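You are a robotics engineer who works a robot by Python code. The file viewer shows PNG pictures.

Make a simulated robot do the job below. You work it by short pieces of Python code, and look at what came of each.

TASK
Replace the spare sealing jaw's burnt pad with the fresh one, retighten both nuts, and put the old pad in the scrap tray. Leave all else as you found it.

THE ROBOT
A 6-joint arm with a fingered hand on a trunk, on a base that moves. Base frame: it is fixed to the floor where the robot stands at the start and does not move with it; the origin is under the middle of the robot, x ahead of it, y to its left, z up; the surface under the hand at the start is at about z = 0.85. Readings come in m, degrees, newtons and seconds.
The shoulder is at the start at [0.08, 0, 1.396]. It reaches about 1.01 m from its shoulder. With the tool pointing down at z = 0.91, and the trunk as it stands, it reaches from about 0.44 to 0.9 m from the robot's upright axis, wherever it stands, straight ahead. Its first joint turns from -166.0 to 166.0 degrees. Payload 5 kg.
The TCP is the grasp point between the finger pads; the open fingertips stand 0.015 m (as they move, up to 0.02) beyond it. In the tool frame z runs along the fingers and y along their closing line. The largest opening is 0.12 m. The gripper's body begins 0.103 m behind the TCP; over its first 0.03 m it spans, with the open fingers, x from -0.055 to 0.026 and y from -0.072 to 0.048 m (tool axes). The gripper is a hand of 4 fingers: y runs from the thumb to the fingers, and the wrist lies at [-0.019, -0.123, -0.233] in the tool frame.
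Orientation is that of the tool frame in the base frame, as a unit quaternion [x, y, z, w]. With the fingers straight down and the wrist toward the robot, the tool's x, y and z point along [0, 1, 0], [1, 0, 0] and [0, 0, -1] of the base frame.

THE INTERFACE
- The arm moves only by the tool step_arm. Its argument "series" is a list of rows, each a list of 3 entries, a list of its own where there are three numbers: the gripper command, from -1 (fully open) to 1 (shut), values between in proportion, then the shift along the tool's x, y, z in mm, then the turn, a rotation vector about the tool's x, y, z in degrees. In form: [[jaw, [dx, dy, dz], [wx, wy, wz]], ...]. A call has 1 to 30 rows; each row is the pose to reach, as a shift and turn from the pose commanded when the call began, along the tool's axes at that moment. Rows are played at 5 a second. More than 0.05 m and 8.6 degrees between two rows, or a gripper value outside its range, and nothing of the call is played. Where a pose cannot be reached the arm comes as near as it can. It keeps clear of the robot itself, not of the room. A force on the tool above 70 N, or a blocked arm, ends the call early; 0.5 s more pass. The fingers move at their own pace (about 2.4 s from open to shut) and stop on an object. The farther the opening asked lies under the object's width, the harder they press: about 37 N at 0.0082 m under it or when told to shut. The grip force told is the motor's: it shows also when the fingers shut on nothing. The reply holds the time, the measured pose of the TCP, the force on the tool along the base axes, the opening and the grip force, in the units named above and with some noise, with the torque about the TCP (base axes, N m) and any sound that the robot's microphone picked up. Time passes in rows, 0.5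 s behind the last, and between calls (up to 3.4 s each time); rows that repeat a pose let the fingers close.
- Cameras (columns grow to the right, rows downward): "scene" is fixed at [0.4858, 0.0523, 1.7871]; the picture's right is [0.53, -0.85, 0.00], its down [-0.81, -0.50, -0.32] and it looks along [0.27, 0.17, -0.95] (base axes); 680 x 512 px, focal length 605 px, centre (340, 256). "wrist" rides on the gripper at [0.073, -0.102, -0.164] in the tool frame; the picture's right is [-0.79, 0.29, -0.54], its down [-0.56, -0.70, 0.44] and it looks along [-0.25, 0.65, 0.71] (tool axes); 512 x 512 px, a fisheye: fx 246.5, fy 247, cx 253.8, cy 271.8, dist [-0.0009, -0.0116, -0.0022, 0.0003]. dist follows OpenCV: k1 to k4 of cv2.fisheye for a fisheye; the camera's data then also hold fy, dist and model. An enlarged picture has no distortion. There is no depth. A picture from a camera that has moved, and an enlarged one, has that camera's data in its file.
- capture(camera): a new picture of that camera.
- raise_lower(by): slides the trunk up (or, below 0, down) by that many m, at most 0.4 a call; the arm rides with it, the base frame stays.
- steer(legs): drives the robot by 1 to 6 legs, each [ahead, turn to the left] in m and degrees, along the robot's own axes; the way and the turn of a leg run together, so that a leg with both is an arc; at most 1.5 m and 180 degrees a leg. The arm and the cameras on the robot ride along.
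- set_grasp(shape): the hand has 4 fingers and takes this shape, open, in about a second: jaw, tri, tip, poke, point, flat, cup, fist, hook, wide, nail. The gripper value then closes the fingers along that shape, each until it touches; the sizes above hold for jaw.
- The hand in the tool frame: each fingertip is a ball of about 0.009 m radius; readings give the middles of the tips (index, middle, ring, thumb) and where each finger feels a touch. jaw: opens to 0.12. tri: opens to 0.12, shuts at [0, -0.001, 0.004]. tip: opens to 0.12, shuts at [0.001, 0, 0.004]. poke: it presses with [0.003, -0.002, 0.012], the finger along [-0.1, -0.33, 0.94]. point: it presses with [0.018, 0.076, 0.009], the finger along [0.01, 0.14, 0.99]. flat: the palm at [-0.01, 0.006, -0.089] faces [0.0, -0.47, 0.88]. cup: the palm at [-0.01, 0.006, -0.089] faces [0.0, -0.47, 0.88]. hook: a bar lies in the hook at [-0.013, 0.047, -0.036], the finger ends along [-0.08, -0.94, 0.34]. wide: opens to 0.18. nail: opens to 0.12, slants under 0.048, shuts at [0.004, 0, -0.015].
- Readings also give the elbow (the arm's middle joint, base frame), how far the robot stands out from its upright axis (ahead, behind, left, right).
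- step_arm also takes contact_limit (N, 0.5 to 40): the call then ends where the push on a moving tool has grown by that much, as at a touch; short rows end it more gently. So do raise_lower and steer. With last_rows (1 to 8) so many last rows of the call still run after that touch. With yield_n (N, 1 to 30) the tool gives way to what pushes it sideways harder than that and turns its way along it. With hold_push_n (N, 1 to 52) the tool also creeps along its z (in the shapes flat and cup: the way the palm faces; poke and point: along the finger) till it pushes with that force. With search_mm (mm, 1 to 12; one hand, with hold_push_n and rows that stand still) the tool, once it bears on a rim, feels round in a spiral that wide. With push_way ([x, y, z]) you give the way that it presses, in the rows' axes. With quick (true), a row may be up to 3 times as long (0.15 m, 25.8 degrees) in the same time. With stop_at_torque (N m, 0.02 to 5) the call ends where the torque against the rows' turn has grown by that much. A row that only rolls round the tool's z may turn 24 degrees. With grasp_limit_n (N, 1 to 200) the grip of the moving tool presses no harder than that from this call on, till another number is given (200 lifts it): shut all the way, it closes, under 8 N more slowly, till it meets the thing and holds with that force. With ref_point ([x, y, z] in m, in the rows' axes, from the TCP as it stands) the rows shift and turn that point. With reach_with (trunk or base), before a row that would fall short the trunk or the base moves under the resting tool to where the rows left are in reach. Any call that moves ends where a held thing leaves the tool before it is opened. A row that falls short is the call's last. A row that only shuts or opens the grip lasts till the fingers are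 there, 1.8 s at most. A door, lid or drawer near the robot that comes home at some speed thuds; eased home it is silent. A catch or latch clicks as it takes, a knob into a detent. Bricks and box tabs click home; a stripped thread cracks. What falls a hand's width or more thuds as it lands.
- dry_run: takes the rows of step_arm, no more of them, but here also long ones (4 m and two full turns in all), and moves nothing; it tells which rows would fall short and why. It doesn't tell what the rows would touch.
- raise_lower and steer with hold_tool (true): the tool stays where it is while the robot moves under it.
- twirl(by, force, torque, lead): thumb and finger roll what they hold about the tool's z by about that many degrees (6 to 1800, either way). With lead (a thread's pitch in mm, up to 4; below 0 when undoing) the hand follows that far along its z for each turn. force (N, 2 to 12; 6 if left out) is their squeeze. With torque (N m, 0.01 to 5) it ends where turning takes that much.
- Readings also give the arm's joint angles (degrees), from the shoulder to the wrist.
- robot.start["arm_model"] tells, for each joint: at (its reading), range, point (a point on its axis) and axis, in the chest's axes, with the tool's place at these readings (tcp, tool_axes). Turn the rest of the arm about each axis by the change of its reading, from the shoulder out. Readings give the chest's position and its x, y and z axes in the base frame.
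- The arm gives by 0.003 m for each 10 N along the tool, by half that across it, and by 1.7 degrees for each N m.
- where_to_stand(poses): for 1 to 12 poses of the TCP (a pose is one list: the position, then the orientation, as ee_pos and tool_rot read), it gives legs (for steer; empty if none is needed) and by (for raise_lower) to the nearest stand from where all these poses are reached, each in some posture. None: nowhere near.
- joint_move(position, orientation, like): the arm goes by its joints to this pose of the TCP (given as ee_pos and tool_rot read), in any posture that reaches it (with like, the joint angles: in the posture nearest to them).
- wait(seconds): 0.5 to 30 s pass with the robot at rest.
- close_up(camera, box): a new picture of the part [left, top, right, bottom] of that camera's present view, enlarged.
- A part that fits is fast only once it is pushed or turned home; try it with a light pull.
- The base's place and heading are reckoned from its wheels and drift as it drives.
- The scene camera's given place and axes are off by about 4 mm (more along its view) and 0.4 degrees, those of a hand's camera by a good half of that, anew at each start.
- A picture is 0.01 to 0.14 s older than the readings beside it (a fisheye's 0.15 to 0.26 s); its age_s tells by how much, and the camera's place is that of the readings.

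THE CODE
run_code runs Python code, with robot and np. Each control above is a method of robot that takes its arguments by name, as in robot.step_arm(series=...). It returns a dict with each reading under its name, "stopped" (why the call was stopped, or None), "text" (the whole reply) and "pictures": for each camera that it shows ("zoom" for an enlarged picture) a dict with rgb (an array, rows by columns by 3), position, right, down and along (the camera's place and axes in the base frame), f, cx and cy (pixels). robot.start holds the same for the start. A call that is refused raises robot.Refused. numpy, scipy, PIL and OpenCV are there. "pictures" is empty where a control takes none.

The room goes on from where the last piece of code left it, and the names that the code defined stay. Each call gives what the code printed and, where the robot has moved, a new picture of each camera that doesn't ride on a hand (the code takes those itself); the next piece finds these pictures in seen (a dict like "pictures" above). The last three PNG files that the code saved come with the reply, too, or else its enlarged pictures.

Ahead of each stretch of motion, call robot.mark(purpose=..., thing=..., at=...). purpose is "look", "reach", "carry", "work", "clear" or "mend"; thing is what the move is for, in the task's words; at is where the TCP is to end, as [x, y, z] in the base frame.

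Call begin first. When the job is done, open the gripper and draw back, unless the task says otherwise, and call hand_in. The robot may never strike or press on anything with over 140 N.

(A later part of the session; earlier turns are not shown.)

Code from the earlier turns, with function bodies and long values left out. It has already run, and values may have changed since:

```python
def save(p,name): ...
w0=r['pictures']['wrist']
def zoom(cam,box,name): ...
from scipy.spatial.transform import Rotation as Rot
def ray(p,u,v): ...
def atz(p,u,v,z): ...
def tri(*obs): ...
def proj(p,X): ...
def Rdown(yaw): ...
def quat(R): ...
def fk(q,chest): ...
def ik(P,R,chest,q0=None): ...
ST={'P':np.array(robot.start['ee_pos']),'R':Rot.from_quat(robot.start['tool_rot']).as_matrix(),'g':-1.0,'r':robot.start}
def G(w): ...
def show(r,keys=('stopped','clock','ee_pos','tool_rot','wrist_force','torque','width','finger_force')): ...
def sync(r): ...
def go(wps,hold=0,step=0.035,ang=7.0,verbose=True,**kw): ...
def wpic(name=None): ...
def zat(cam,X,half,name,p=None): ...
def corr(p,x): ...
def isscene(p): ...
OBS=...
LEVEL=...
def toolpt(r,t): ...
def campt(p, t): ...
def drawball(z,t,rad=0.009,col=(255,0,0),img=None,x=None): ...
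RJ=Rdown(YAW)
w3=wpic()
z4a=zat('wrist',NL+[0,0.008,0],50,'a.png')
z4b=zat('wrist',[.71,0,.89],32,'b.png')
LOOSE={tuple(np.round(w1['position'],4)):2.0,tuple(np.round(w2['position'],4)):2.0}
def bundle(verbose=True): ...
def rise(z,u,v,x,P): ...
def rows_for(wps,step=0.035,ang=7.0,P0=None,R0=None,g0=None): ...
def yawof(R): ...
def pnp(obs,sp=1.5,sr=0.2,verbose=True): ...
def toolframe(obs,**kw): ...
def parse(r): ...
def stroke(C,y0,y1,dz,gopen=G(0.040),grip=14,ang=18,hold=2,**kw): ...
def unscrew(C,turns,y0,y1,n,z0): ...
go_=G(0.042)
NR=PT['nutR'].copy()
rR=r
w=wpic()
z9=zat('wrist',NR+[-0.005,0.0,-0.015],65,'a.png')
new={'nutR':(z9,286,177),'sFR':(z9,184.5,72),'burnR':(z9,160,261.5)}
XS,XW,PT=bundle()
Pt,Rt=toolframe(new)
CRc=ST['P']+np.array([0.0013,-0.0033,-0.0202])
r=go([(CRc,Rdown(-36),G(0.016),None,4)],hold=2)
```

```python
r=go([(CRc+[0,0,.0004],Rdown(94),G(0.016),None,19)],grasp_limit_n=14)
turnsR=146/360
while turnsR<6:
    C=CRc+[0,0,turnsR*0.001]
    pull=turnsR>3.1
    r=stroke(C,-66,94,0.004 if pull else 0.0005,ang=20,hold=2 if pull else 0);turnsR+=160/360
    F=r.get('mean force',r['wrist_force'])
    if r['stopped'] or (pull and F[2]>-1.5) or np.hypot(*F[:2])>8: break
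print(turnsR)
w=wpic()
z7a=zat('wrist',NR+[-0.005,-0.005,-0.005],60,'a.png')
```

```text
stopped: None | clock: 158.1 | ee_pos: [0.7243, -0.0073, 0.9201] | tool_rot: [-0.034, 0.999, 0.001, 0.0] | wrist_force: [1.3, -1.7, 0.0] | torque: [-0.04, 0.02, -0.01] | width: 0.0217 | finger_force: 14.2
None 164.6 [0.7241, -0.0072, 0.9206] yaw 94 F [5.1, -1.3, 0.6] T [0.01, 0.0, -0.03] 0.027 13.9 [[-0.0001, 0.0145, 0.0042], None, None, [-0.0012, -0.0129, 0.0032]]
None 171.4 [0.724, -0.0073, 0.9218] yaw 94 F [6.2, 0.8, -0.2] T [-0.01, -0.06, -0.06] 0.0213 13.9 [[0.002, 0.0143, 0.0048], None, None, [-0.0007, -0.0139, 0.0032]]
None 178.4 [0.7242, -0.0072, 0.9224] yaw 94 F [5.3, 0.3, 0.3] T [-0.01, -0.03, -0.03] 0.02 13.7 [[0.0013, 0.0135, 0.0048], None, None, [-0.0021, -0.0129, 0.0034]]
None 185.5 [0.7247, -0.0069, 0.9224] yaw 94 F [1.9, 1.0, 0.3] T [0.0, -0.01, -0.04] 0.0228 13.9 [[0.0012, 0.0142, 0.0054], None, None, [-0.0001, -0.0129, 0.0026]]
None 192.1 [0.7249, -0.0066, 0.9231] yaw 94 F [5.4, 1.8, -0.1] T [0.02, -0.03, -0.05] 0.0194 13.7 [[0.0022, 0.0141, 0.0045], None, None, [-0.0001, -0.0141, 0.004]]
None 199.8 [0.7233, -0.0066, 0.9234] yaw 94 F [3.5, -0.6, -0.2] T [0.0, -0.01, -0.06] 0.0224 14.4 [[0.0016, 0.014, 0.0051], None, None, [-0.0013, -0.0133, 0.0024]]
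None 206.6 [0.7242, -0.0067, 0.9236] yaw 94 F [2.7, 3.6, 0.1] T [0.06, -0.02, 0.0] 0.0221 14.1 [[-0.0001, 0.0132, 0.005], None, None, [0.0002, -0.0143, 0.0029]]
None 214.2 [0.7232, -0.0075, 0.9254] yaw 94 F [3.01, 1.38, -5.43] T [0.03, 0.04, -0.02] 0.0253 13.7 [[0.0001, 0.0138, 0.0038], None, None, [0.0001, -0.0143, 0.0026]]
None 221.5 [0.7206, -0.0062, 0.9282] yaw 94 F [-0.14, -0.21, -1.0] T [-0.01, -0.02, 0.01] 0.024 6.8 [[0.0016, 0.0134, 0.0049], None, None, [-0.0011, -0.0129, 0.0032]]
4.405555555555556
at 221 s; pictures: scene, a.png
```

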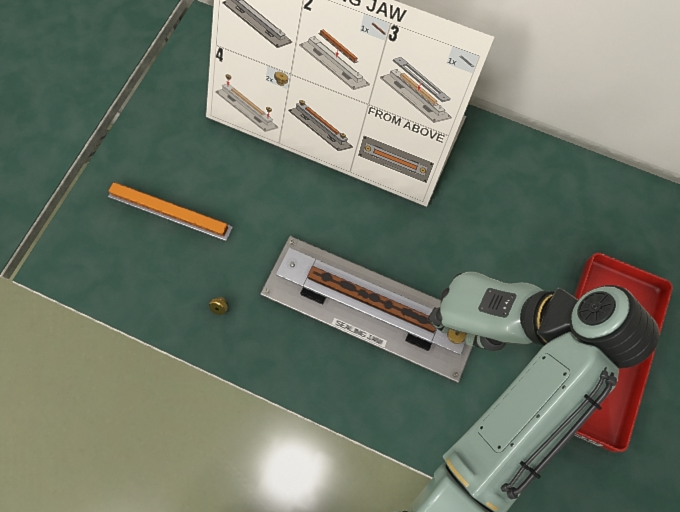

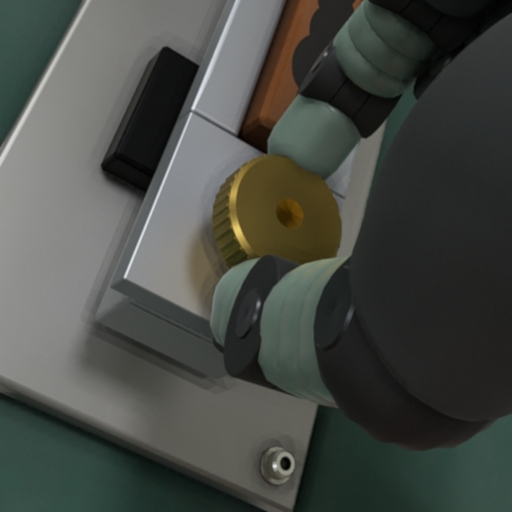

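```python
PKR=np.array([0.632,-0.10,0.869])
robot.mark(purpose='carry',thing='right nut',at=PKR.tolist())
g=ST['g'];P=ST['P'].copy()
r=go([(P+[0,0,.012],ST['R'],g,0.006),(P+[0,0,.026],ST['R'],g),(np.array([0.665,-0.05,.945]),Rdown(45),g),(PKR+[0,0,.008],RJ,g)],ang=8.3)
print(r.get('touch'))
r=go([(PKR+[0,0,-.004],RJ,g,0.0015)],contact_limit=2.5)
print(r.get('touch'))
w=wpic()
z8=zat('wrist',campt(w,[0,0,.005]),45,'a.png')
```

```text
stopped: None | clock: 224.6 | ee_pos: [0.6306, -0.1016, 0.876] | tool_rot: [0.66, 0.751, 0.004, -0.002] | wrist_force: [0.0, 0.1, -0.8] | torque: [0.01, -0.03, -0.02] | width: 0.0234 | finger_force: 13.9
[[0.002, 0.0139, 0.0042], None, None, [-0.0003, -0.0143, 0.003]]
stopped: stopped in row 6: the force on the tool changed by as much as was asked; the commanded pose now lies on the row's line, as far along as the tool got | clock: 226.3 | ee_pos: [0.6307, -0.1004, 0.8699] | tool_rot: [0.659, 0.752, 0.003, -0.001] | wrist_force: [-0.2, -0.3, 0.9] | torque: [0.03, 0.02, 0.02] | width: 0.0235 | finger_force: 13.7
[[0.002, 0.014, 0.004], None, None, [-0.0009, -0.0144, 0.003]]
at 226 s; pictures: scene, a.png
```

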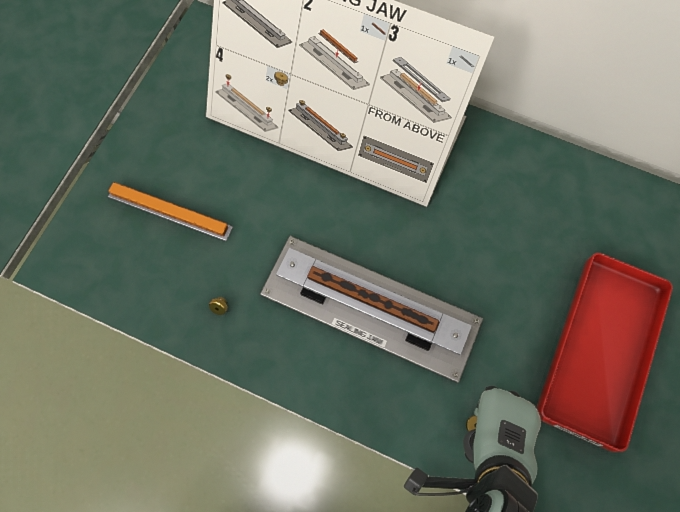

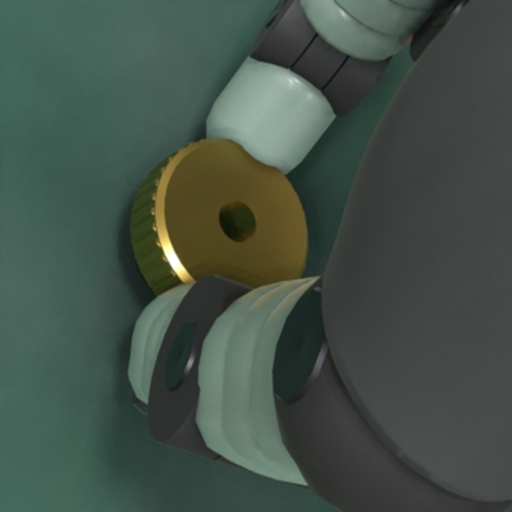

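```python
PKR=np.array(r['ee_pos']);rPKR=r
robot.mark(purpose='clear',thing='right nut',at=(PKR+[0,0,.04]).tolist())
def still(gs,**kw):
    r=robot.step_arm(series=[[float(g),[0,0,0],[0,0,0]] for g in gs],**kw);ST['g']=gs[-1];ST['r']=r;show(r);return r
r=still([G(0.023),G(0.028),G(0.033),G(0.044)])
w=wpic()
z10=zat('wrist',campt(w,[0,0,.005]),45,'a.png')
zL3=zoom('scene',[250,228,360,310],'b.png')
zR3=zoom('scene',[385,300,495,382],'c.png')
```

```text
stopped: None | clock: 228.4 | ee_pos: [0.6307, -0.1004, 0.8695] | tool_rot: [0.659, 0.752, 0.003, -0.001] | wrist_force: [0.4, 0.1, -0.7] | torque: [-0.03, -0.01, 0.0] | width: 0.044 | finger_force: 0.0
at 228 s; pictures: scene, a.png, b.png, c.png
```

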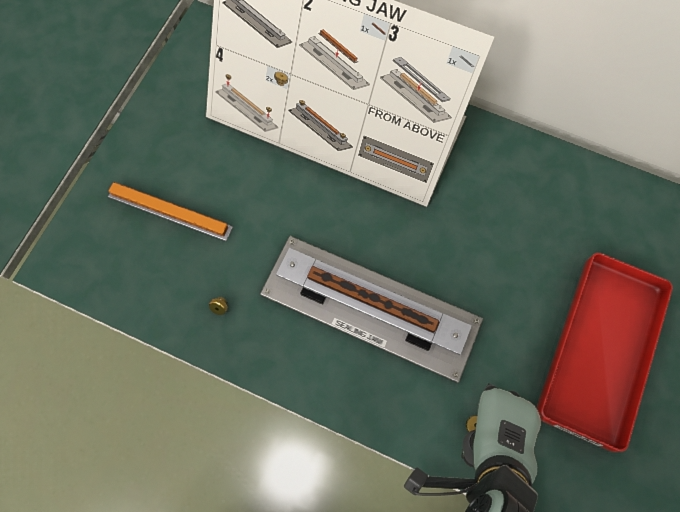

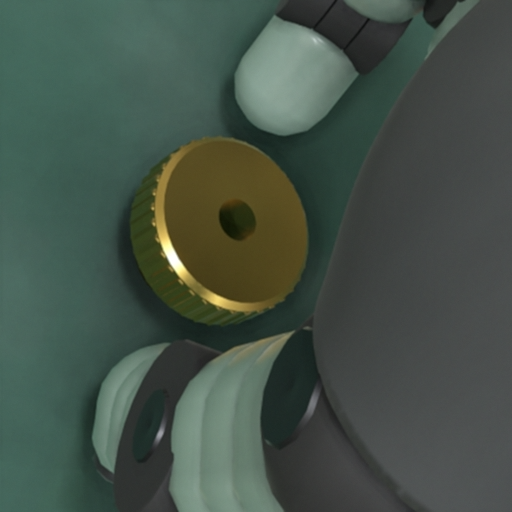

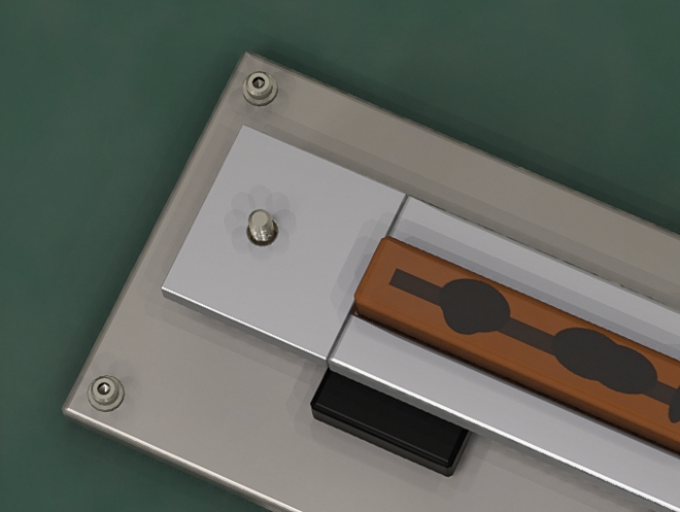

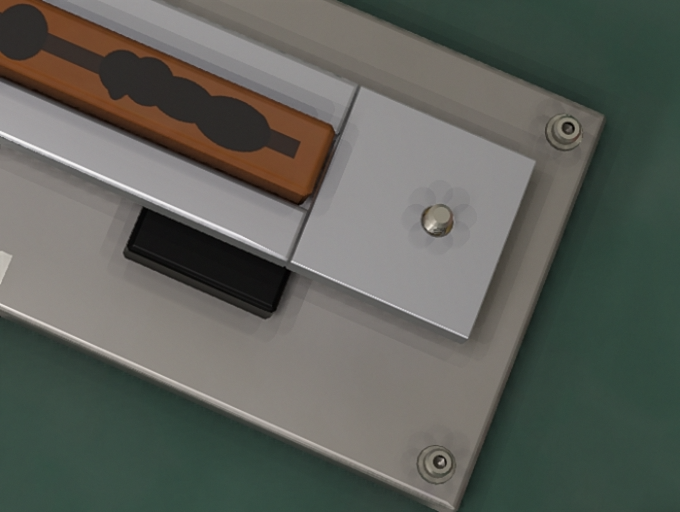

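```python
go_=G(0.044)
FC=(PT['nutL']+PT['nutR'])/2;d=PT['nutL']-PT['nutR'];YAW=np.degrees(np.arctan2(d[1],d[0]))-90;RJ=Rdown(YAW);ex,ey=RJ[:,0],RJ[:,1];print(FC,YAW)
# frame thickness from the settled view
for z,u,v,n in ((z4a,62,366,'fNL'),(z4b,160,217,'seamNR')): print(rise(z,u,v,XW,PT[n]), rise(z,*[o[1:] for o in OBS[n] if o[0] is z][0],XW,PT[n]))
r=go([(ST['P']+[0,0,.04],RJ,go_,0.02)],verbose=False)
robot.mark(purpose='reach',thing='clamp frame',at=[FC[0],FC[1],0.907])
r=go([([0.655,-0.04,0.955],RJ,G(0.07)),([FC[0],FC[1],0.95],RJ,G(0.10))],step=0.04)
r=robot.set_grasp(shape='tri');ST['g']=-1;print(r['text']);rF0=r
w=wpic('w.png')
zf1=zat('wrist',PT['nutL']+[0,-0.01,-0.025],55,'a.png')
zf2=zat('wrist',PT['nutR']+[0,0.01,-0.025],45,'b.png')
```

```text
[0.7054 0.1278 0.9203] 7.535769455186937
(array([-8.6191]), array([5.2413, 9.382 ])) (array([-2.6902]), array([4.6538, 8.3305]))
(array([-7.3438]), array([ 0.1041, -0.9487])) (array([-2.8741]), array([-0.2912,  2.6539]))
stopped: None | clock: 231.1 | ee_pos: [0.705, 0.1312, 0.9478] | tool_rot: [0.659, 0.752, -0.003, 0.0] | wrist_force: [0.4, 0.0, 0.9] | torque: [0.01, -0.03, 0.02] | width: 0.1012 | finger_force: 0.0
clock: 232.0
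ee_pos: [0.7052, 0.1307, 0.9474]
tool_rot: [0.658, 0.753, -0.002, 0.0]
wrist_force: [0.4, 0.1, 0.7]
torque: [0.03, 0.0, 0.01]
width: 0.1121
finger_force: 0.0
shape: tri
fingertips: [[0.0099, 0.069, 0.0038], [-0.0111, 0.0635, 0.0057], [-0.0328, -0.0078, -0.0652], [0.0001, -0.0705, 0.0019]]
joint angles: [-10.6, 29.9, 0.0, 101.7, -1.8, -94.8, 2.2]
elbow: [0.3154, 0.0422, 0.9829]
trunk travel left (down, up): [-0.597, 0.243]
robot x, y, heading: [-0.0001, 0.0015, -0.0]
stands out: [0.799, 0.296, 0.338, 0.338]
chest position: [0.0001, -0.0004, 1.318]
chest axes: [[1.0, 0.0, -0.0001], [0.0, 1.0, -0.0002], [0.0001, 0.0002, 1.0]]
at 233 s; pictures: scene, w.png, a.png, b.png
```

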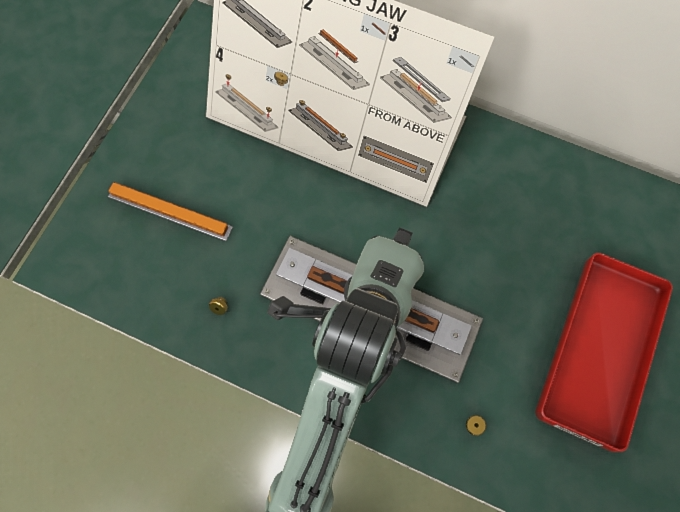

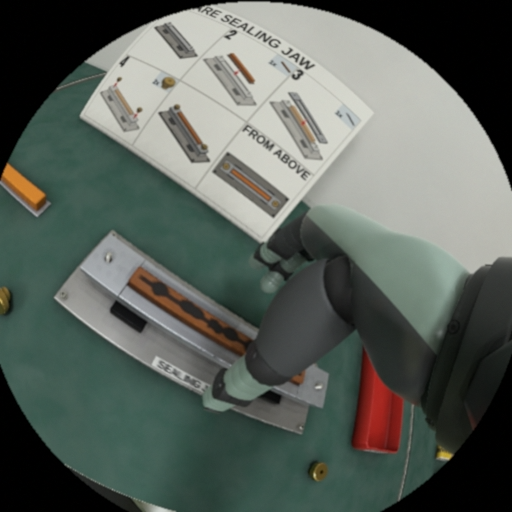

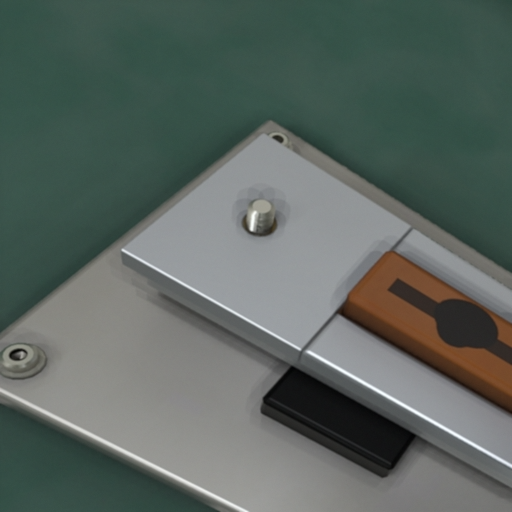

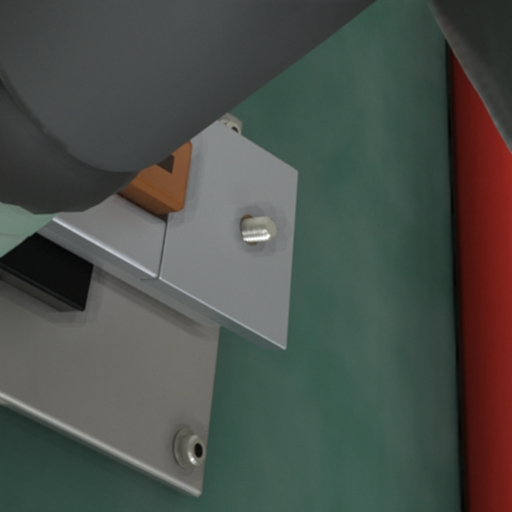

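```python
newF={'sNL':(zf1,18.5,353),'pFL':(zf1,271,121),'sNR':(zf2,199,450),'pNR':(zf2,200,495)}
for n,o in newF.items(): OBS[n].append(o)
OBS.update({'studL':[(zL3,260,219),(zf1,261,206)],'studR':[(zR3,441,215),(zf2,271,229)],
'holeL':[(zL3,262,229.5),(zf1,260,223)],'holeR':[(zR3,437,220),(zf2,251,230)],
'gFL':[(zL3,243,126),(zf1,263,133)],'gNL':[(zL3,162,289),(zf1,122,250)],'gNR':[(zR3,468,338),(zf2,286,348)],'gFR':[(zR3,535,161),(zf2,298,171)],
'gsFL':[(zL3,407,196),(zf1,411,229)],'gsNL':[(zL3,329,359),(zf1,303,354)],'gsNR':[(zR3,290,262),(zf2,159,277)]})
LEVEL[1]+=['holeL','holeR','gFL','gNL','gNR','gFR','gsFL','gsNL','gsNR'];LEVEL.append(['studL','studR'])
LOOSE[tuple(np.round(w['position'],4))]=1.0
XS,XW,PT=bundle()
allF={n:o for n in OBS for o in OBS[n] if o[0] is zf1 or o[0] is zf2}
Pt,Rt=toolframe(allF);FC=np.mean([PT[n] for n in('gFL','gNL','gNR','gFR')],0)
print(Pt,yawof(Rt),Rt[:,2],'frame centre',FC,'in tool',Rt.T@(FC-Pt)*1000)
x=pnp(allF);print(rise(zf1,123,264,x,PT['gNL']))
print('width',np.linalg.norm(PT['gFL']-PT['gNL']),np.linalg.norm(PT['gFR']-PT['gNR']))
```

```text
scene [ 0.2175  0.0108 -7.7799 -0.0833  0.0891 -0.0992] wrist [ 3.1845  1.2639 -1.2689  0.0821  0.2343  0.0062] rms 0.546459140727476
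[0.5054 0.4507 1.1939] [-0.4  -0.49 -0.22  0.05 -0.01 -0.05]
[0.5774 0.3227 1.2106] [ 1.29  0.97  1.55 -0.06 -0.22  0.17]
[0.5777 0.3224 1.1305] [ 0.12 -0.02  0.35  0.04  0.01  0.05]
[0.5778 0.3219 1.0822] [ 1.5   0.7  -0.6   0.04  0.11 -0.06]
[0.5958 0.1898 1.1117] [ 0.14 -0.11  0.29 -0.03  0.01  0.02]
[0.7164 0.1214 1.1046] [-1.56  0.78 -0.21 -0.07 -0.01  0.04]
nutL [0.6876 0.2615 0.9203] [1.5 0.9 2. ]
nutR [ 0.723  -0.0059  0.9202] [1.5 1.6 2. ]
fFL [0.7087 0.2811 0.9012] [1.5 1.  2. ]
fNL [0.662  0.275  0.9012] [1.5 0.9 2. ]
fNR [ 0.7019 -0.0253  0.9012] [1.5 1.6 2. ]
fFR [ 0.7484 -0.0192  0.9013] [1.5 1.6 2. ]
sFL [0.7298 0.2935 0.864 ] [1.6 1.  2.1]
sNL [0.6389 0.2814 0.8641] [1.5 1.  2.1]
sNR [ 0.6807 -0.0376  0.864 ] [1.5 1.7 2.1]
sFR [ 0.7717 -0.0254  0.864 ] [1.6 1.7 2.1]
seamFL [0.7149 0.2356 0.9013] [1.5 1.  2. ]
seamNL [0.6683 0.2293 0.9012] [1.4 1.  2. ]
seamNR [0.6957 0.0198 0.9012] [1.4 1.4 2. ]
seamFR [0.7422 0.026  0.9013] [1.5 1.5 2. ]
pNR [ 0.6735 -0.047   0.8578] [1.5 1.7 2.1]
pFL [0.7371 0.3025 0.8578] [1.6 1.  2.1]
bNL [0.6358 0.6052 0.8526] [2.  1.9 2.4]
bNR [0.6769 0.3895 0.8526] [1.7 1.2 2.4]
bFR [0.7023 0.3944 0.8526] [1.7 1.2 2.4]
burnR [0.7179 0.0311 0.9107] [1.4 1.4 2. ]
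studL [0.6877 0.2616 0.9094] [1.5 1.  2.1]
studR [ 0.7228 -0.0058  0.9094] [1.5 1.6 2. ]
holeL [0.6876 0.2614 0.9012] [1.5 1.  2. ]
holeR [ 0.7234 -0.0062  0.9013] [1.5 1.6 2. ]
gFL [0.7082 0.2807 0.9013] [1.5 1.  2. ]
gNL [0.6616 0.2742 0.9013] [1.5 1.  2. ]
gNR [ 0.7023 -0.0258  0.9012] [1.5 1.6 2. ]
gFR [ 0.7489 -0.0194  0.9013] [1.6 1.6 2. ]
gsFL [0.7141 0.2353 0.9012] [1.5 1.  2. ]
gsNL [0.6677 0.2288 0.9012] [1.5 1.  2. ]
gsNR [0.6961 0.0193 0.9012] [1.4 1.4 2. ]
base shift mm [ 0.4529  0.0626 -0.0726] rot [-0.0268  0.0422 -0.0503] res [ 0.2  0.8 -0.3  0.6  0.6 -0.1 -0.1 -0.8  0.3  0.3  0.2 -0.5 -0.3 -0.4
 -0.8 -0.6 -0.2  0.9 -0.3  0.6 -0.   0.1 -0.2  0.1  0.4 -0.5  0.3 -1.6
  0.1  0.7]
[0.7067 0.1306 0.9473] 7.636538031905451 [-0.0018 -0.003  -1.    ] frame centre [0.7052 0.1274 0.9013] in tool [-2.7994 -1.7357 46.0601]
base shift mm [ 0.4529  0.0626 -0.0726] rot [-0.0268  0.0422 -0.0503] res [ 0.2  0.8 -0.3  0.6  0.6 -0.1 -0.1 -0.8  0.3  0.3  0.2 -0.5 -0.3 -0.4
 -0.8 -0.6 -0.2  0.9 -0.3  0.6 -0.   0.1 -0.2  0.1  0.4 -0.5  0.3 -1.6
  0.1  0.7]
(array([-7.1999]), array([ 0.5859, -0.0828]))
width 0.04708056537714441 0.04696384744735909
at 233 s; pictures: none, as the robot has not moved
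```

```python
ST['P']=Pt.copy()
RF=RJ@Rot.from_euler('x',-1.2,degrees=True).as_matrix()
GF=np.array([FC[0],FC[1],0.9072])+ey*0.0006
robot.mark(purpose='reach',thing='clamp frame',at=GF.tolist())
r=go([(GF+[0,0,.02],RF,G(0.064),0.008),(GF,RF,G(0.064),0.007)],hold=2)
print(r['fingertips'])
w=wpic('w.png')
zf3=zat('wrist',PT['nutL']+[0,-0.01,-0.025],55,'a.png')
zf4=zat('wrist',PT['nutR']+[0,0.01,-0.025],45,'b.png')
for n in ('sNL','studL','gNL','gFL','gsFL','gsNL'):print(n,proj(corr(zf3,XW),PT[n]))
for n in ('sNR','studR','gNR','gFR','gsNR','pNR'):print(n,proj(corr(zf4,XW),PT[n]))
```

```text
stopped: None | clock: 234.7 | ee_pos: [0.7045, 0.1259, 0.9087] | tool_rot: [0.659, 0.752, 0.006, 0.007] | wrist_force: [0.5, 0.2, 0.0] | torque: [0.06, 0.0, -0.02] | width: 0.0631 | finger_force: 0.0
[[0.0116, 0.0407, 0.0044], [-0.0108, 0.0414, 0.0052], [-0.0328, -0.0078, -0.0652], [0.0003, -0.0424, 0.0039]]
sNL [-16.0836 376.9714]
studL [263.4492 211.3852]
gNL [103.1607 251.8373]
gFL [264.5398 141.7194]
gsFL [428.3117 251.6544]
gsNL [310.4722 374.2954]
sNR [190.345  466.7555]
studR [269.2474 220.3253]
gNR [289.6338 350.7132]
gFR [285.5647 162.2946]
gsNR [156.3945 272.7537]
pNR [192.6608 515.7089]
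at 235 s; pictures: scene, w.png, a.png, b.png
```

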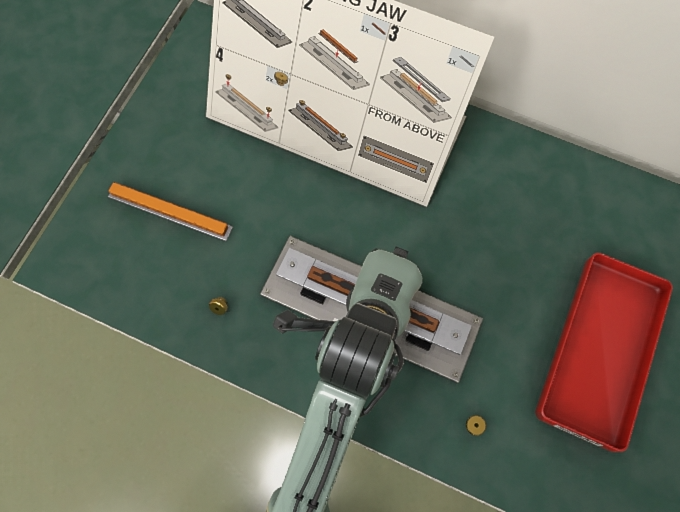

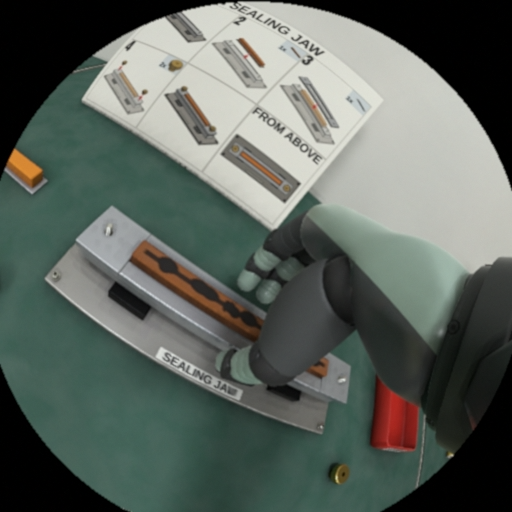

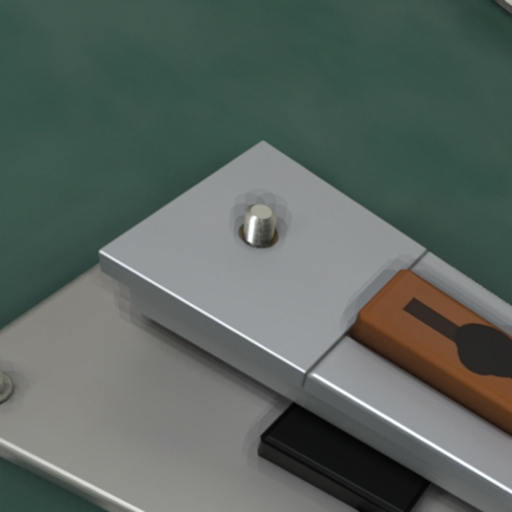

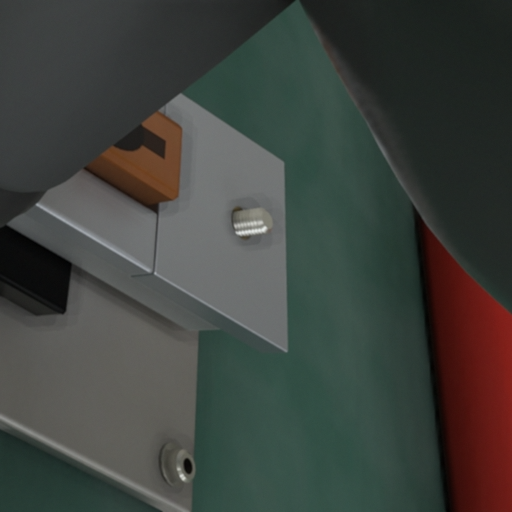

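```python
obF={'studL':(zf3,261,211),'gNL':(zf3,100,251),'gFL':(zf3,263,141),'gsFL':(zf3,426.5,251),'gsNL':(zf3,308,374),'sNR':(zf4,188,466),'studR':(zf4,267,220),'gNR':(zf4,287,351),'gFR':(zf4,284,162),'gsNR':(zf4,154,273)}
Pt,Rt=toolframe(obF);print(Pt,yawof(Rt),Rt[:,2],'frame centre in tool',Rt.T@(FC-Pt)*1000)
for t in r['fingertips']: X=Pt+Rt@t;print((RJ.T@(X-FC)*1000).round(1))
x=pnp(obF);print(rise(zf3,101,269,x,PT['gNL']),rise(zf4,132,275,x,PT['gsNR']))
```

```text
base shift mm [ 0.3678 -0.2254  0.2193] rot [-0.0589  0.053  -0.0065] res [ 0.1 -0.2  0.4  0.2 -0.6 -0.1 -0.1  0.1  0.1 -0.1 -0.   0.4  0.1  0.3
  0.3 -0.4 -0.4  0.2  0.1 -0.3]
[0.7057 0.1259 0.9088] 7.693571846494144 [ 0.0209  0.0015 -0.9997] frame centre in tool [ 1.5707 -0.4269  7.5229]
[10.1 41.  -4. ]
[-12.3  41.8  -3.2]
[-34.3  -8.8 -72.6]
[ -1.4 -42.   -2.7]
base shift mm [ 0.3678 -0.2254  0.2193] rot [-0.0589  0.053  -0.0065] res [ 0.1 -0.2  0.4  0.2 -0.6 -0.1 -0.1  0.1  0.1 -0.1 -0.   0.4  0.1  0.3
  0.3 -0.4 -0.4  0.2  0.1 -0.3]
(array([-6.6405]), array([ 1.6269, -0.2076])) (array([-6.8643]), array([-0.0096, -0.0946]))
at 235 s; pictures: none, as the robot has not moved
```

```python
ST['P']=Pt.copy()
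GF=np.array([FC[0],FC[1],0.9073])+ey*0.0003
r=go([(GF,RF,G(0.058)),(GF,RF,G(0.052)),(GF,RF,G(0.036))],hold=4,grasp_limit_n=20)
print(r['fingertips'],r.get('touch'),r.get('mean force'));rGF=r
robot.mark(purpose='carry',thing='clamp frame',at=[0.58,0.112,0.864])
r=go([(GF+[0,0,.005],RF,G(0.036),0.0025)],hold=2)
print(r['fingertips'],r.get('touch'),r.get('mean force'))
w=wpic('w.png')
zf3=zat('wrist',PT['nutL']+[0,-0.01,-0.025],55,'a.png')
zf4=zat('wrist',PT['nutR']+[0,0.01,-0.025],45,'b.png')
```

```text
stopped: None | clock: 237.2 | ee_pos: [0.7049, 0.1275, 0.9123] | tool_rot: [0.659, 0.752, 0.009, 0.007] | wrist_force: [-1.3, -0.7, 8.0] | torque: [0.0, 0.03, -0.04] | width: 0.0379 | finger_force: 7.5
[[0.0092, 0.0238, 0.0048], [-0.0115, 0.0281, 0.0027], [-0.0326, -0.0048, -0.0775], [0.0011, -0.0225, 0.0022]] [[0.0118, 0.0241, 0.012], [-0.0082, 0.024, 0.0127], None, [-0.003, -0.0227, 0.012]] [-1.11, -0.02, 4.71]
stopped: None | clock: 238.5 | ee_pos: [0.706, 0.1282, 0.915] | tool_rot: [0.659, 0.752, 0.008, 0.006] | wrist_force: [1.7, -0.4, 2.1] | torque: [0.01, 0.01, -0.01] | width: 0.0363 | finger_force: 10.6
[[0.0113, 0.026, 0.0035], [-0.0106, 0.0273, 0.0036], [-0.0339, -0.0059, -0.0773], [0.0002, -0.0224, 0.002]] [[0.0108, 0.0243, 0.0123], [-0.0052, 0.0239, 0.0134], None, [-0.0004, -0.0231, 0.0123]] [-0.08, -0.14, 1.8]
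at 238 s; pictures: scene, w.png, a.png, b.png
```

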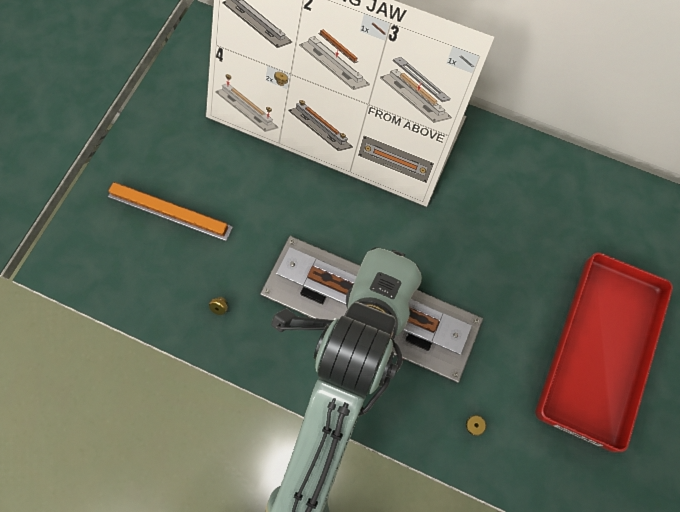

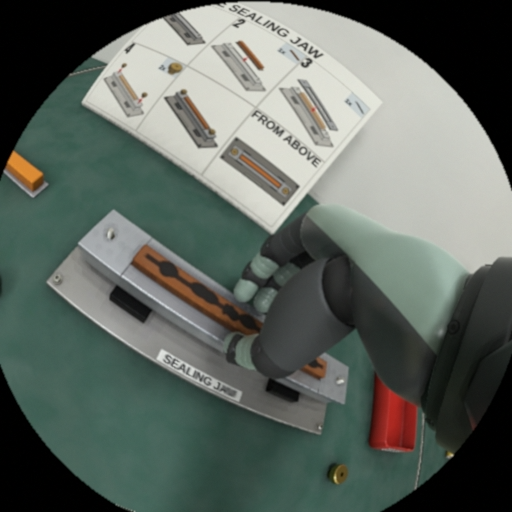

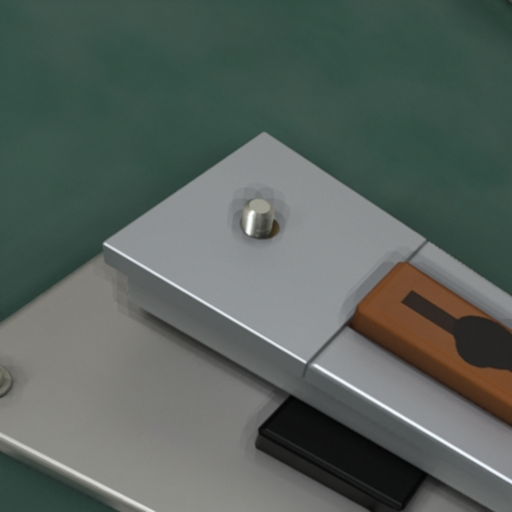

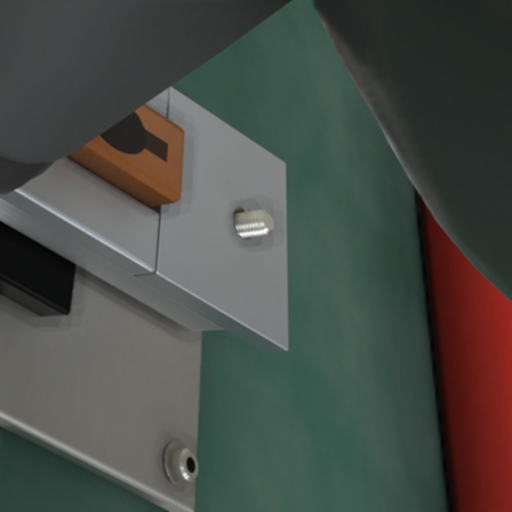

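```python
rRide=r
zt1=zoom('scene',[525,385,645,475],'a.png')
zt2=zoom('scene',[570,240,680,323],'b.png')
zt3=zoom('wrist',[360,385,435,460],'c.png')
```

```text
at 238 s; pictures: a.png, b.png, c.png
```

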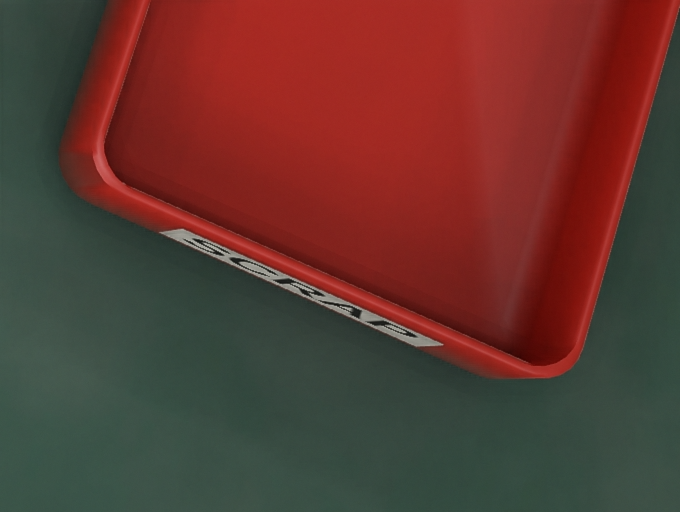

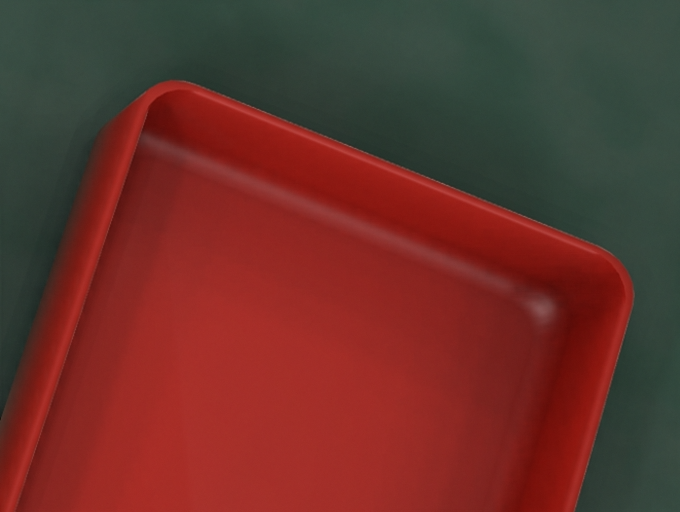

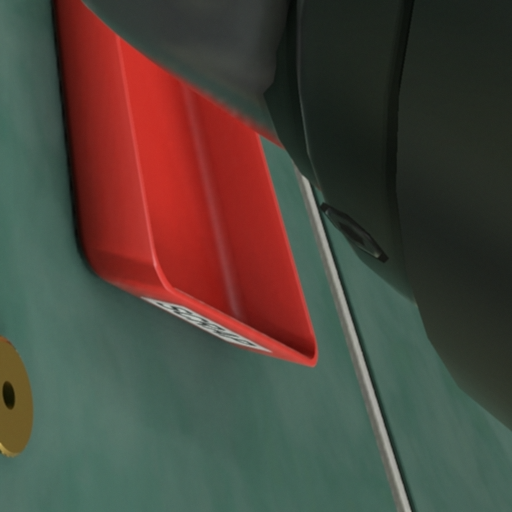

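```python
cs=lambda z:corr(z,XS); cw=lambda z:corr(z,XW)
print('label corners',tri((cs(zt1),183,229),(cw(zt3),181,305)),tri((cs(zt1),443,345),(cw(zt3),272,352)),tri((cs(zt1),160,234),(cw(zt3),142,297)))
print('corner NL rim',tri((cs(zt1),101,172),(cw(zt3),166,283)))
print('corner NR rim',tri((cs(zt1),570,368),(cw(zt3),316,362)))
def fitline(P):
    P=np.array(P);c=P.mean(0);u=np.linalg.svd(P-c)[2][0];return c,u
for zr in (0.885,0.890,0.895):
    L=[atz(cs(zt1),u,v,zr) for u,v in[(146,0),(100,150)]]+[atz(cs(zt2),u,v,zr) for u,v in[(143,112),(12,505)]]
    Lw=[atz(cw(zt3),u,v,zr) for u,v in[(119,40),(154,255)]]
    Rr_=[atz(cs(zt1),u,v,zr) for u,v in[(677,0),(581,345)]]+[atz(cs(zt2),u,v,zr) for u,v in[(629,305),(574,505)]]
    Rw=[atz(cw(zt3),u,v,zr) for u,v in[(259,135),(314,335)]]
    c,u=fitline(L);u*=np.sign(u[0]);n=np.array([-u[1],u[0],0])
    print(zr,np.degrees(np.arctan2(u[1],u[0])),'left',[round((p-c)@n*1000,1) for p in L+Lw],'right',[round((p-c)@n*1000,1) for p in Rr_+Rw])
    Ne=[atz(cs(zt1),u_,v,zr) for u_,v in[(135,193),(520,365)]];Fa=[atz(cs(zt2),u_,v,zr) for u_,v in[(200,88),(590,248)]]
    print('  near',np.array(Ne),'far',np.array(Fa),(np.mean(Fa,0)-np.mean(Ne,0))@u)
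```

```text
label corners (array([ 0.6906, -0.197 ,  0.8778]), [0.1, 0.1]) (array([ 0.6993, -0.2655,  0.8787]), [0.2, 0.2]) (array([ 0.69  , -0.1967,  0.8619]), [0.0, 0.0])
corner NL rim (array([ 0.6899, -0.1706,  0.8869]), [0.5, 0.5])
corner NR rim (array([ 0.7082, -0.2935,  0.8838]), [1.8, 1.8])
0.885 7.70939267388379 left [np.float64(0.4), np.float64(-0.4), np.float64(-0.2), np.float64(0.2), np.float64(-0.6), np.float64(0.2)] right [np.float64(-126.4), np.float64(-126.7), np.float64(-127.0), np.float64(-127.3), np.float64(-128.7), np.float64(-128.0)]
  near [[ 0.6907 -0.1807  0.885 ]
 [ 0.7038 -0.2818  0.885 ]] far [[ 0.965  -0.1433  0.885 ]
 [ 0.9776 -0.2451  0.885 ]] 0.2765503801701877
0.89 7.7093926738838 left [np.float64(0.4), np.float64(-0.4), np.float64(-0.2), np.float64(0.2), np.float64(7.5), np.float64(8.3)] right [np.float64(-125.7), np.float64(-126.0), np.float64(-126.3), np.float64(-126.6), np.float64(-117.3), np.float64(-116.5)]
  near [[ 0.6896 -0.1795  0.89  ]
 [ 0.7026 -0.28    0.89  ]] far [[ 0.9623 -0.1423  0.89  ]
 [ 0.9749 -0.2435  0.89  ]] 0.275029990260839
0.895 7.709392673883796 left [np.float64(0.4), np.float64(-0.4), np.float64(-0.2), np.float64(0.2), np.float64(15.6), np.float64(16.4)] right [np.float64(-125.1), np.float64(-125.3), np.float64(-125.6), np.float64(-125.9), np.float64(-105.8), np.float64(-105.1)]
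  near [[ 0.6884 -0.1782  0.895 ]
 [ 0.7014 -0.2782  0.895 ]] far [[ 0.9597 -0.1412  0.895 ]
 [ 0.9722 -0.2419  0.895 ]] 0.2735096003514907
at 238 s; pictures: none, as the robot has not moved
```

```python
ST['P']=np.array([0.7062,0.1280,0.9145])
GF=np.array([FC[0],FC[1],0.9016])+ey*0.0003
robot.mark(purpose='mend',thing='clamp frame',at=GF.tolist())
r=still([G(0.062)])
r=go([(GF,RF,G(0.062),0.005)],hold=1)
print(r['fingertips'])
```

```text
stopped: None | clock: 239.5 | ee_pos: [0.7053, 0.1281, 0.9114] | tool_rot: [0.659, 0.752, 0.007, 0.007] | wrist_force: [0.3, 0.2, 0.1] | torque: [-0.01, 0.01, 0.01] | width: 0.0622 | finger_force: 0.1
stopped: None | clock: 240.6 | ee_pos: [0.7045, 0.1269, 0.8993] | tool_rot: [0.659, 0.752, 0.007, 0.007] | wrist_force: [-0.4, -0.1, 0.0] | torque: [0.0, -0.03, -0.02] | width: 0.0618 | finger_force: 0.0
[[0.0106, 0.0397, 0.0052], [-0.0106, 0.0402, 0.0055], [-0.0327, -0.0084, -0.0651], [0.0007, -0.0411, 0.0044]]
at 241 s; pictures: scene
```

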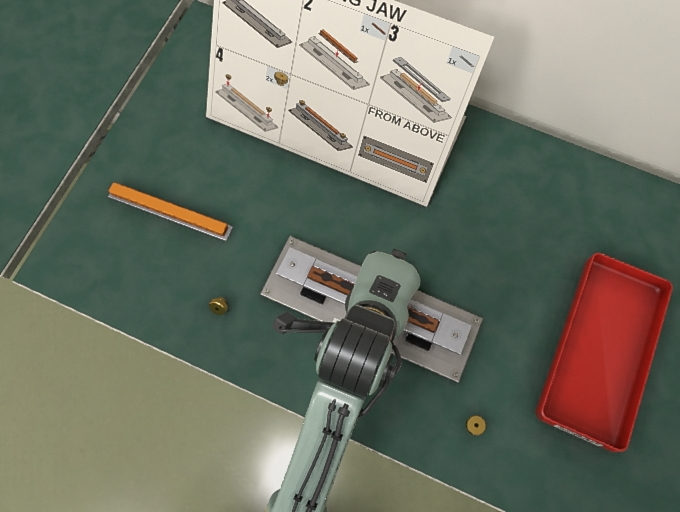

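```python
ST['P']=np.array(r['ee_pos'])+[0.0008,0,0]
GF=np.array([FC[0],FC[1],0.9017])+ey*0.0003
r=go([(GF,RF,G(0.056)),(GF,RF,G(0.052)),(GF,RF,G(0.034))],hold=5,grasp_limit_n=20)
print(r['fingertips'],r.get('touch'),r.get('mean force'));rGF=r
```

```text
stopped: None | clock: 243.4 | ee_pos: [0.7056, 0.1281, 0.9019] | tool_rot: [0.658, 0.753, 0.007, 0.006] | wrist_force: [1.4, 0.7, 0.3] | torque: [0.01, -0.03, 0.0] | width: 0.0424 | finger_force: 20.4
[[0.0103, 0.0302, 0.005], [-0.0118, 0.0312, 0.0046], [-0.0329, -0.0064, -0.0768], [-0.0001, -0.0307, 0.0032]] [[0.0102, 0.0236, 0.0048], [-0.0122, 0.0244, 0.0036], None, [0.0003, -0.0241, 0.0036]] [0.57, 0.28, 0.1]
at 243 s; pictures: scene
```

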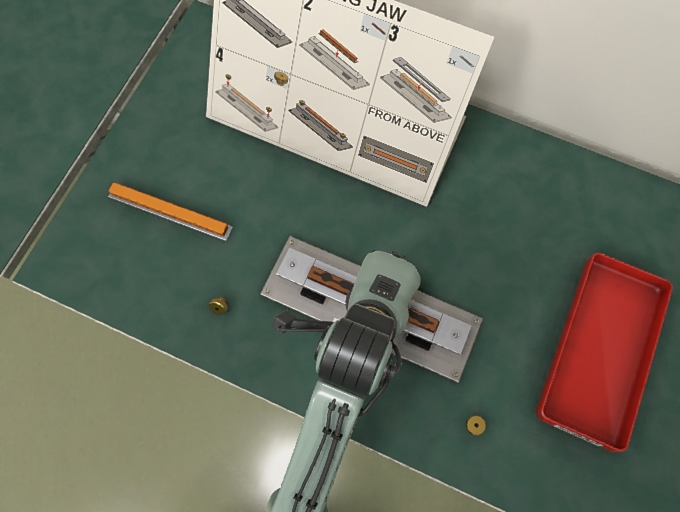

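```python
w=wpic();wF0=w
zF0a=zat('wrist',PT['nutL']+[0,-0.01,-0.025],55,'a.png')
zF0b=zat('wrist',PT['nutR']+[0,0.01,-0.025],45,'b.png')
gF=G(0.034)
robot.mark(purpose='carry',thing='clamp frame',at=[0.711,-0.229,0.892])
r=go([(GF+[0,0,.028],RF,gF,0.004)],contact_limit=10,hold=1)
print(r['fingertips'],r.get('touch'),r.get('mean force'))
w=wpic('w.png')
zf3=zat('wrist',PT['nutL']+[0,-0.01,-0.012],65,'a.png')
zf4=zat('wrist',PT['nutR']+[0,0.01,-0.012],45,'b.png')
```

```text
stopped: None | clock: 245.2 | ee_pos: [0.705, 0.1266, 0.9299] | tool_rot: [0.659, 0.752, 0.007, 0.006] | wrist_force: [0.4, -0.3, -2.0] | torque: [-0.01, 0.01, 0.04] | width: 0.0421 | finger_force: 19.7
[[0.0103, 0.0302, 0.005], [-0.0118, 0.0312, 0.0046], [-0.0327, -0.0049, -0.0778], [-0.0001, -0.0307, 0.0032]] [[0.0112, 0.0239, 0.0048], [-0.0126, 0.0238, 0.0041], None, [-0.0007, -0.0238, 0.0036]] None
at 245 s; pictures: scene, w.png, a.png, b.png
```

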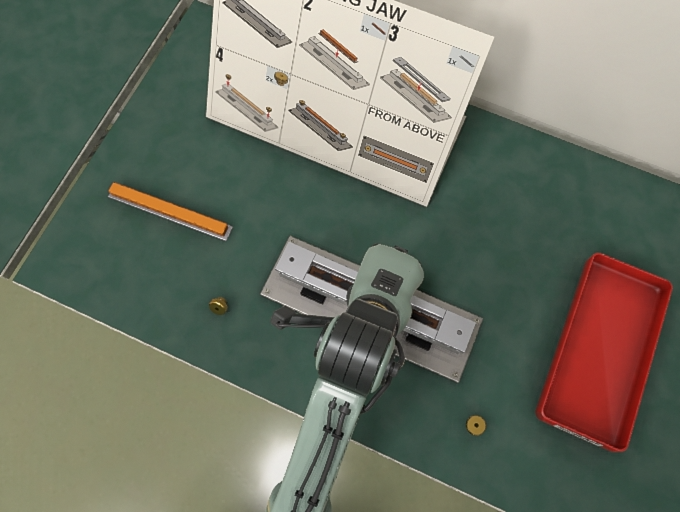

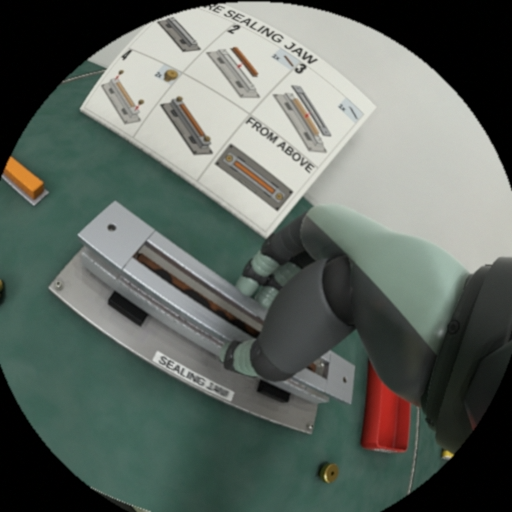

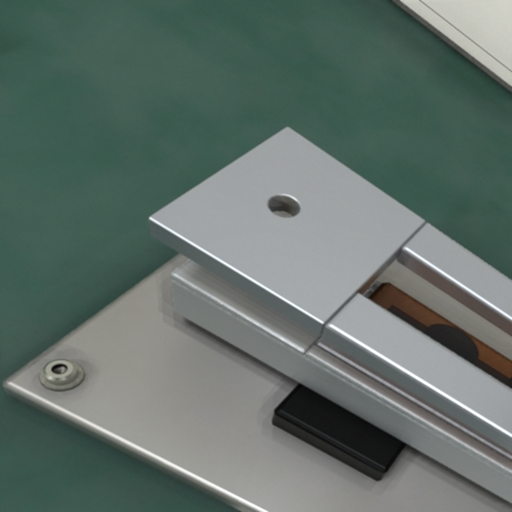

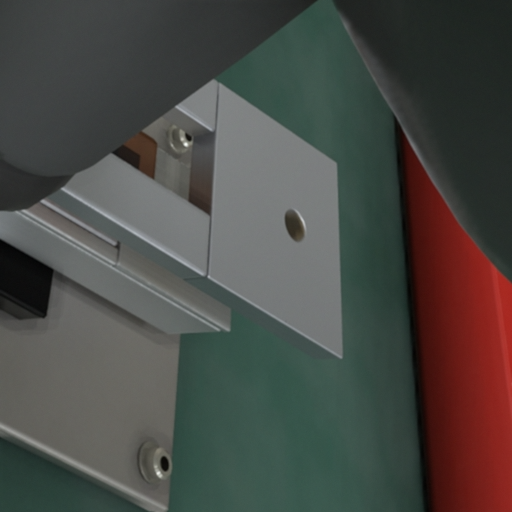

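```python
PKF=np.array([0.7112,-0.2294,0.8927])
r=go([(GF+[0.001,-0.02,.036],RF,gF,0.02),([PKF[0],PKF[1]+0.02,0.936],RF,gF,0.035),(PKF+[0,0,.012],RF,gF,0.018)],hold=1)
w=wpic('w.png')
zs=zoom('scene',[470,330,680,488],'a.png')
zw=zat('wrist',campt(w,[0,0,0.02]),120,'b.png')
```

```text
stopped: None | clock: 248.7 | ee_pos: [0.7095, -0.2296, 0.9059] | tool_rot: [0.662, 0.75, 0.007, 0.008] | wrist_force: [-0.5, 0.2, -2.1] | torque: [0.01, 0.0, 0.0] | width: 0.042 | finger_force: 20.4
at 249 s; pictures: scene, w.png, a.png, b.png
```

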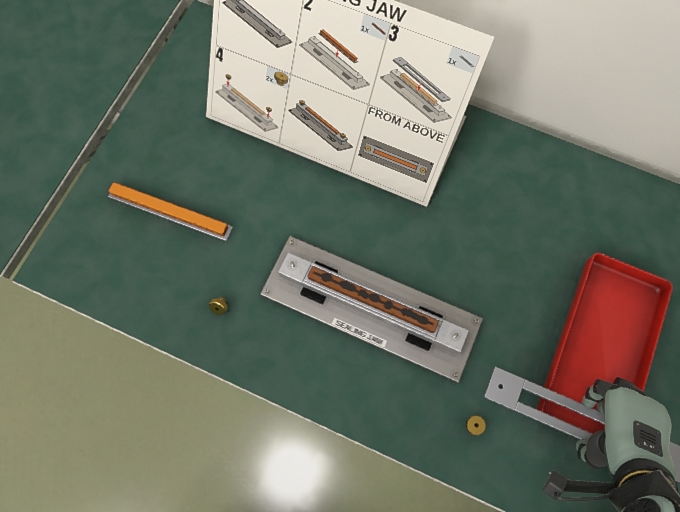

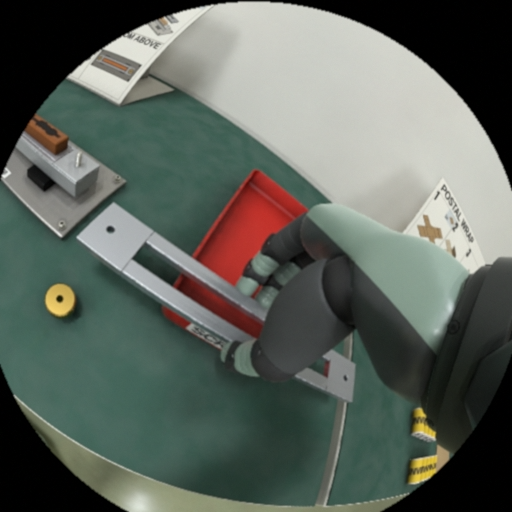

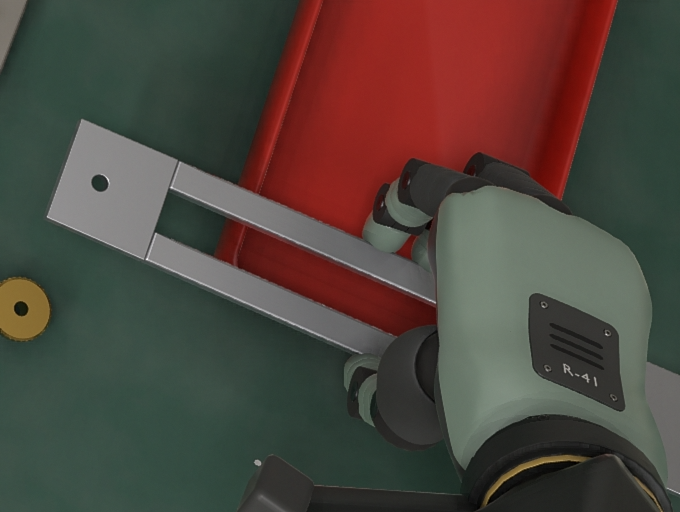

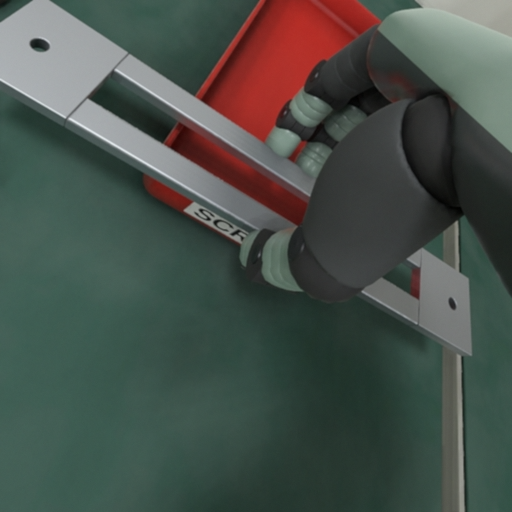

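```python
TN=np.array([0.6973,-0.2313,0.885]);tu=np.array([np.cos(np.radians(7.7)),np.sin(np.radians(7.7)),0]);tn=np.array([-tu[1],tu[0],0])
for u,v in [(100,183),(82,119),(47,217),(147,259),(156,232),(170,188),(179,160),(352,353)]:
    X=atz(cs(zs),u,v,0.9055)-TN;print(round(X@tu*1000,1),round(X@tn*1000,1))
zJ1=zoom('scene',[265,235,365,310],'a.png')
zJ2=zoom('scene',[385,290,485,365],'b.png')
zJ3=zat('wrist',PT['studR']+[0,0.02,-0.015],45,'c.png')
```

```text
11.5 134.1
35.1 150.9
-12.1 150.7
-11.3 104.2
1.4 104.3
22.2 104.8
35.6 105.1
-12.7 9.9
at 249 s; pictures: a.png, b.png, c.png
```

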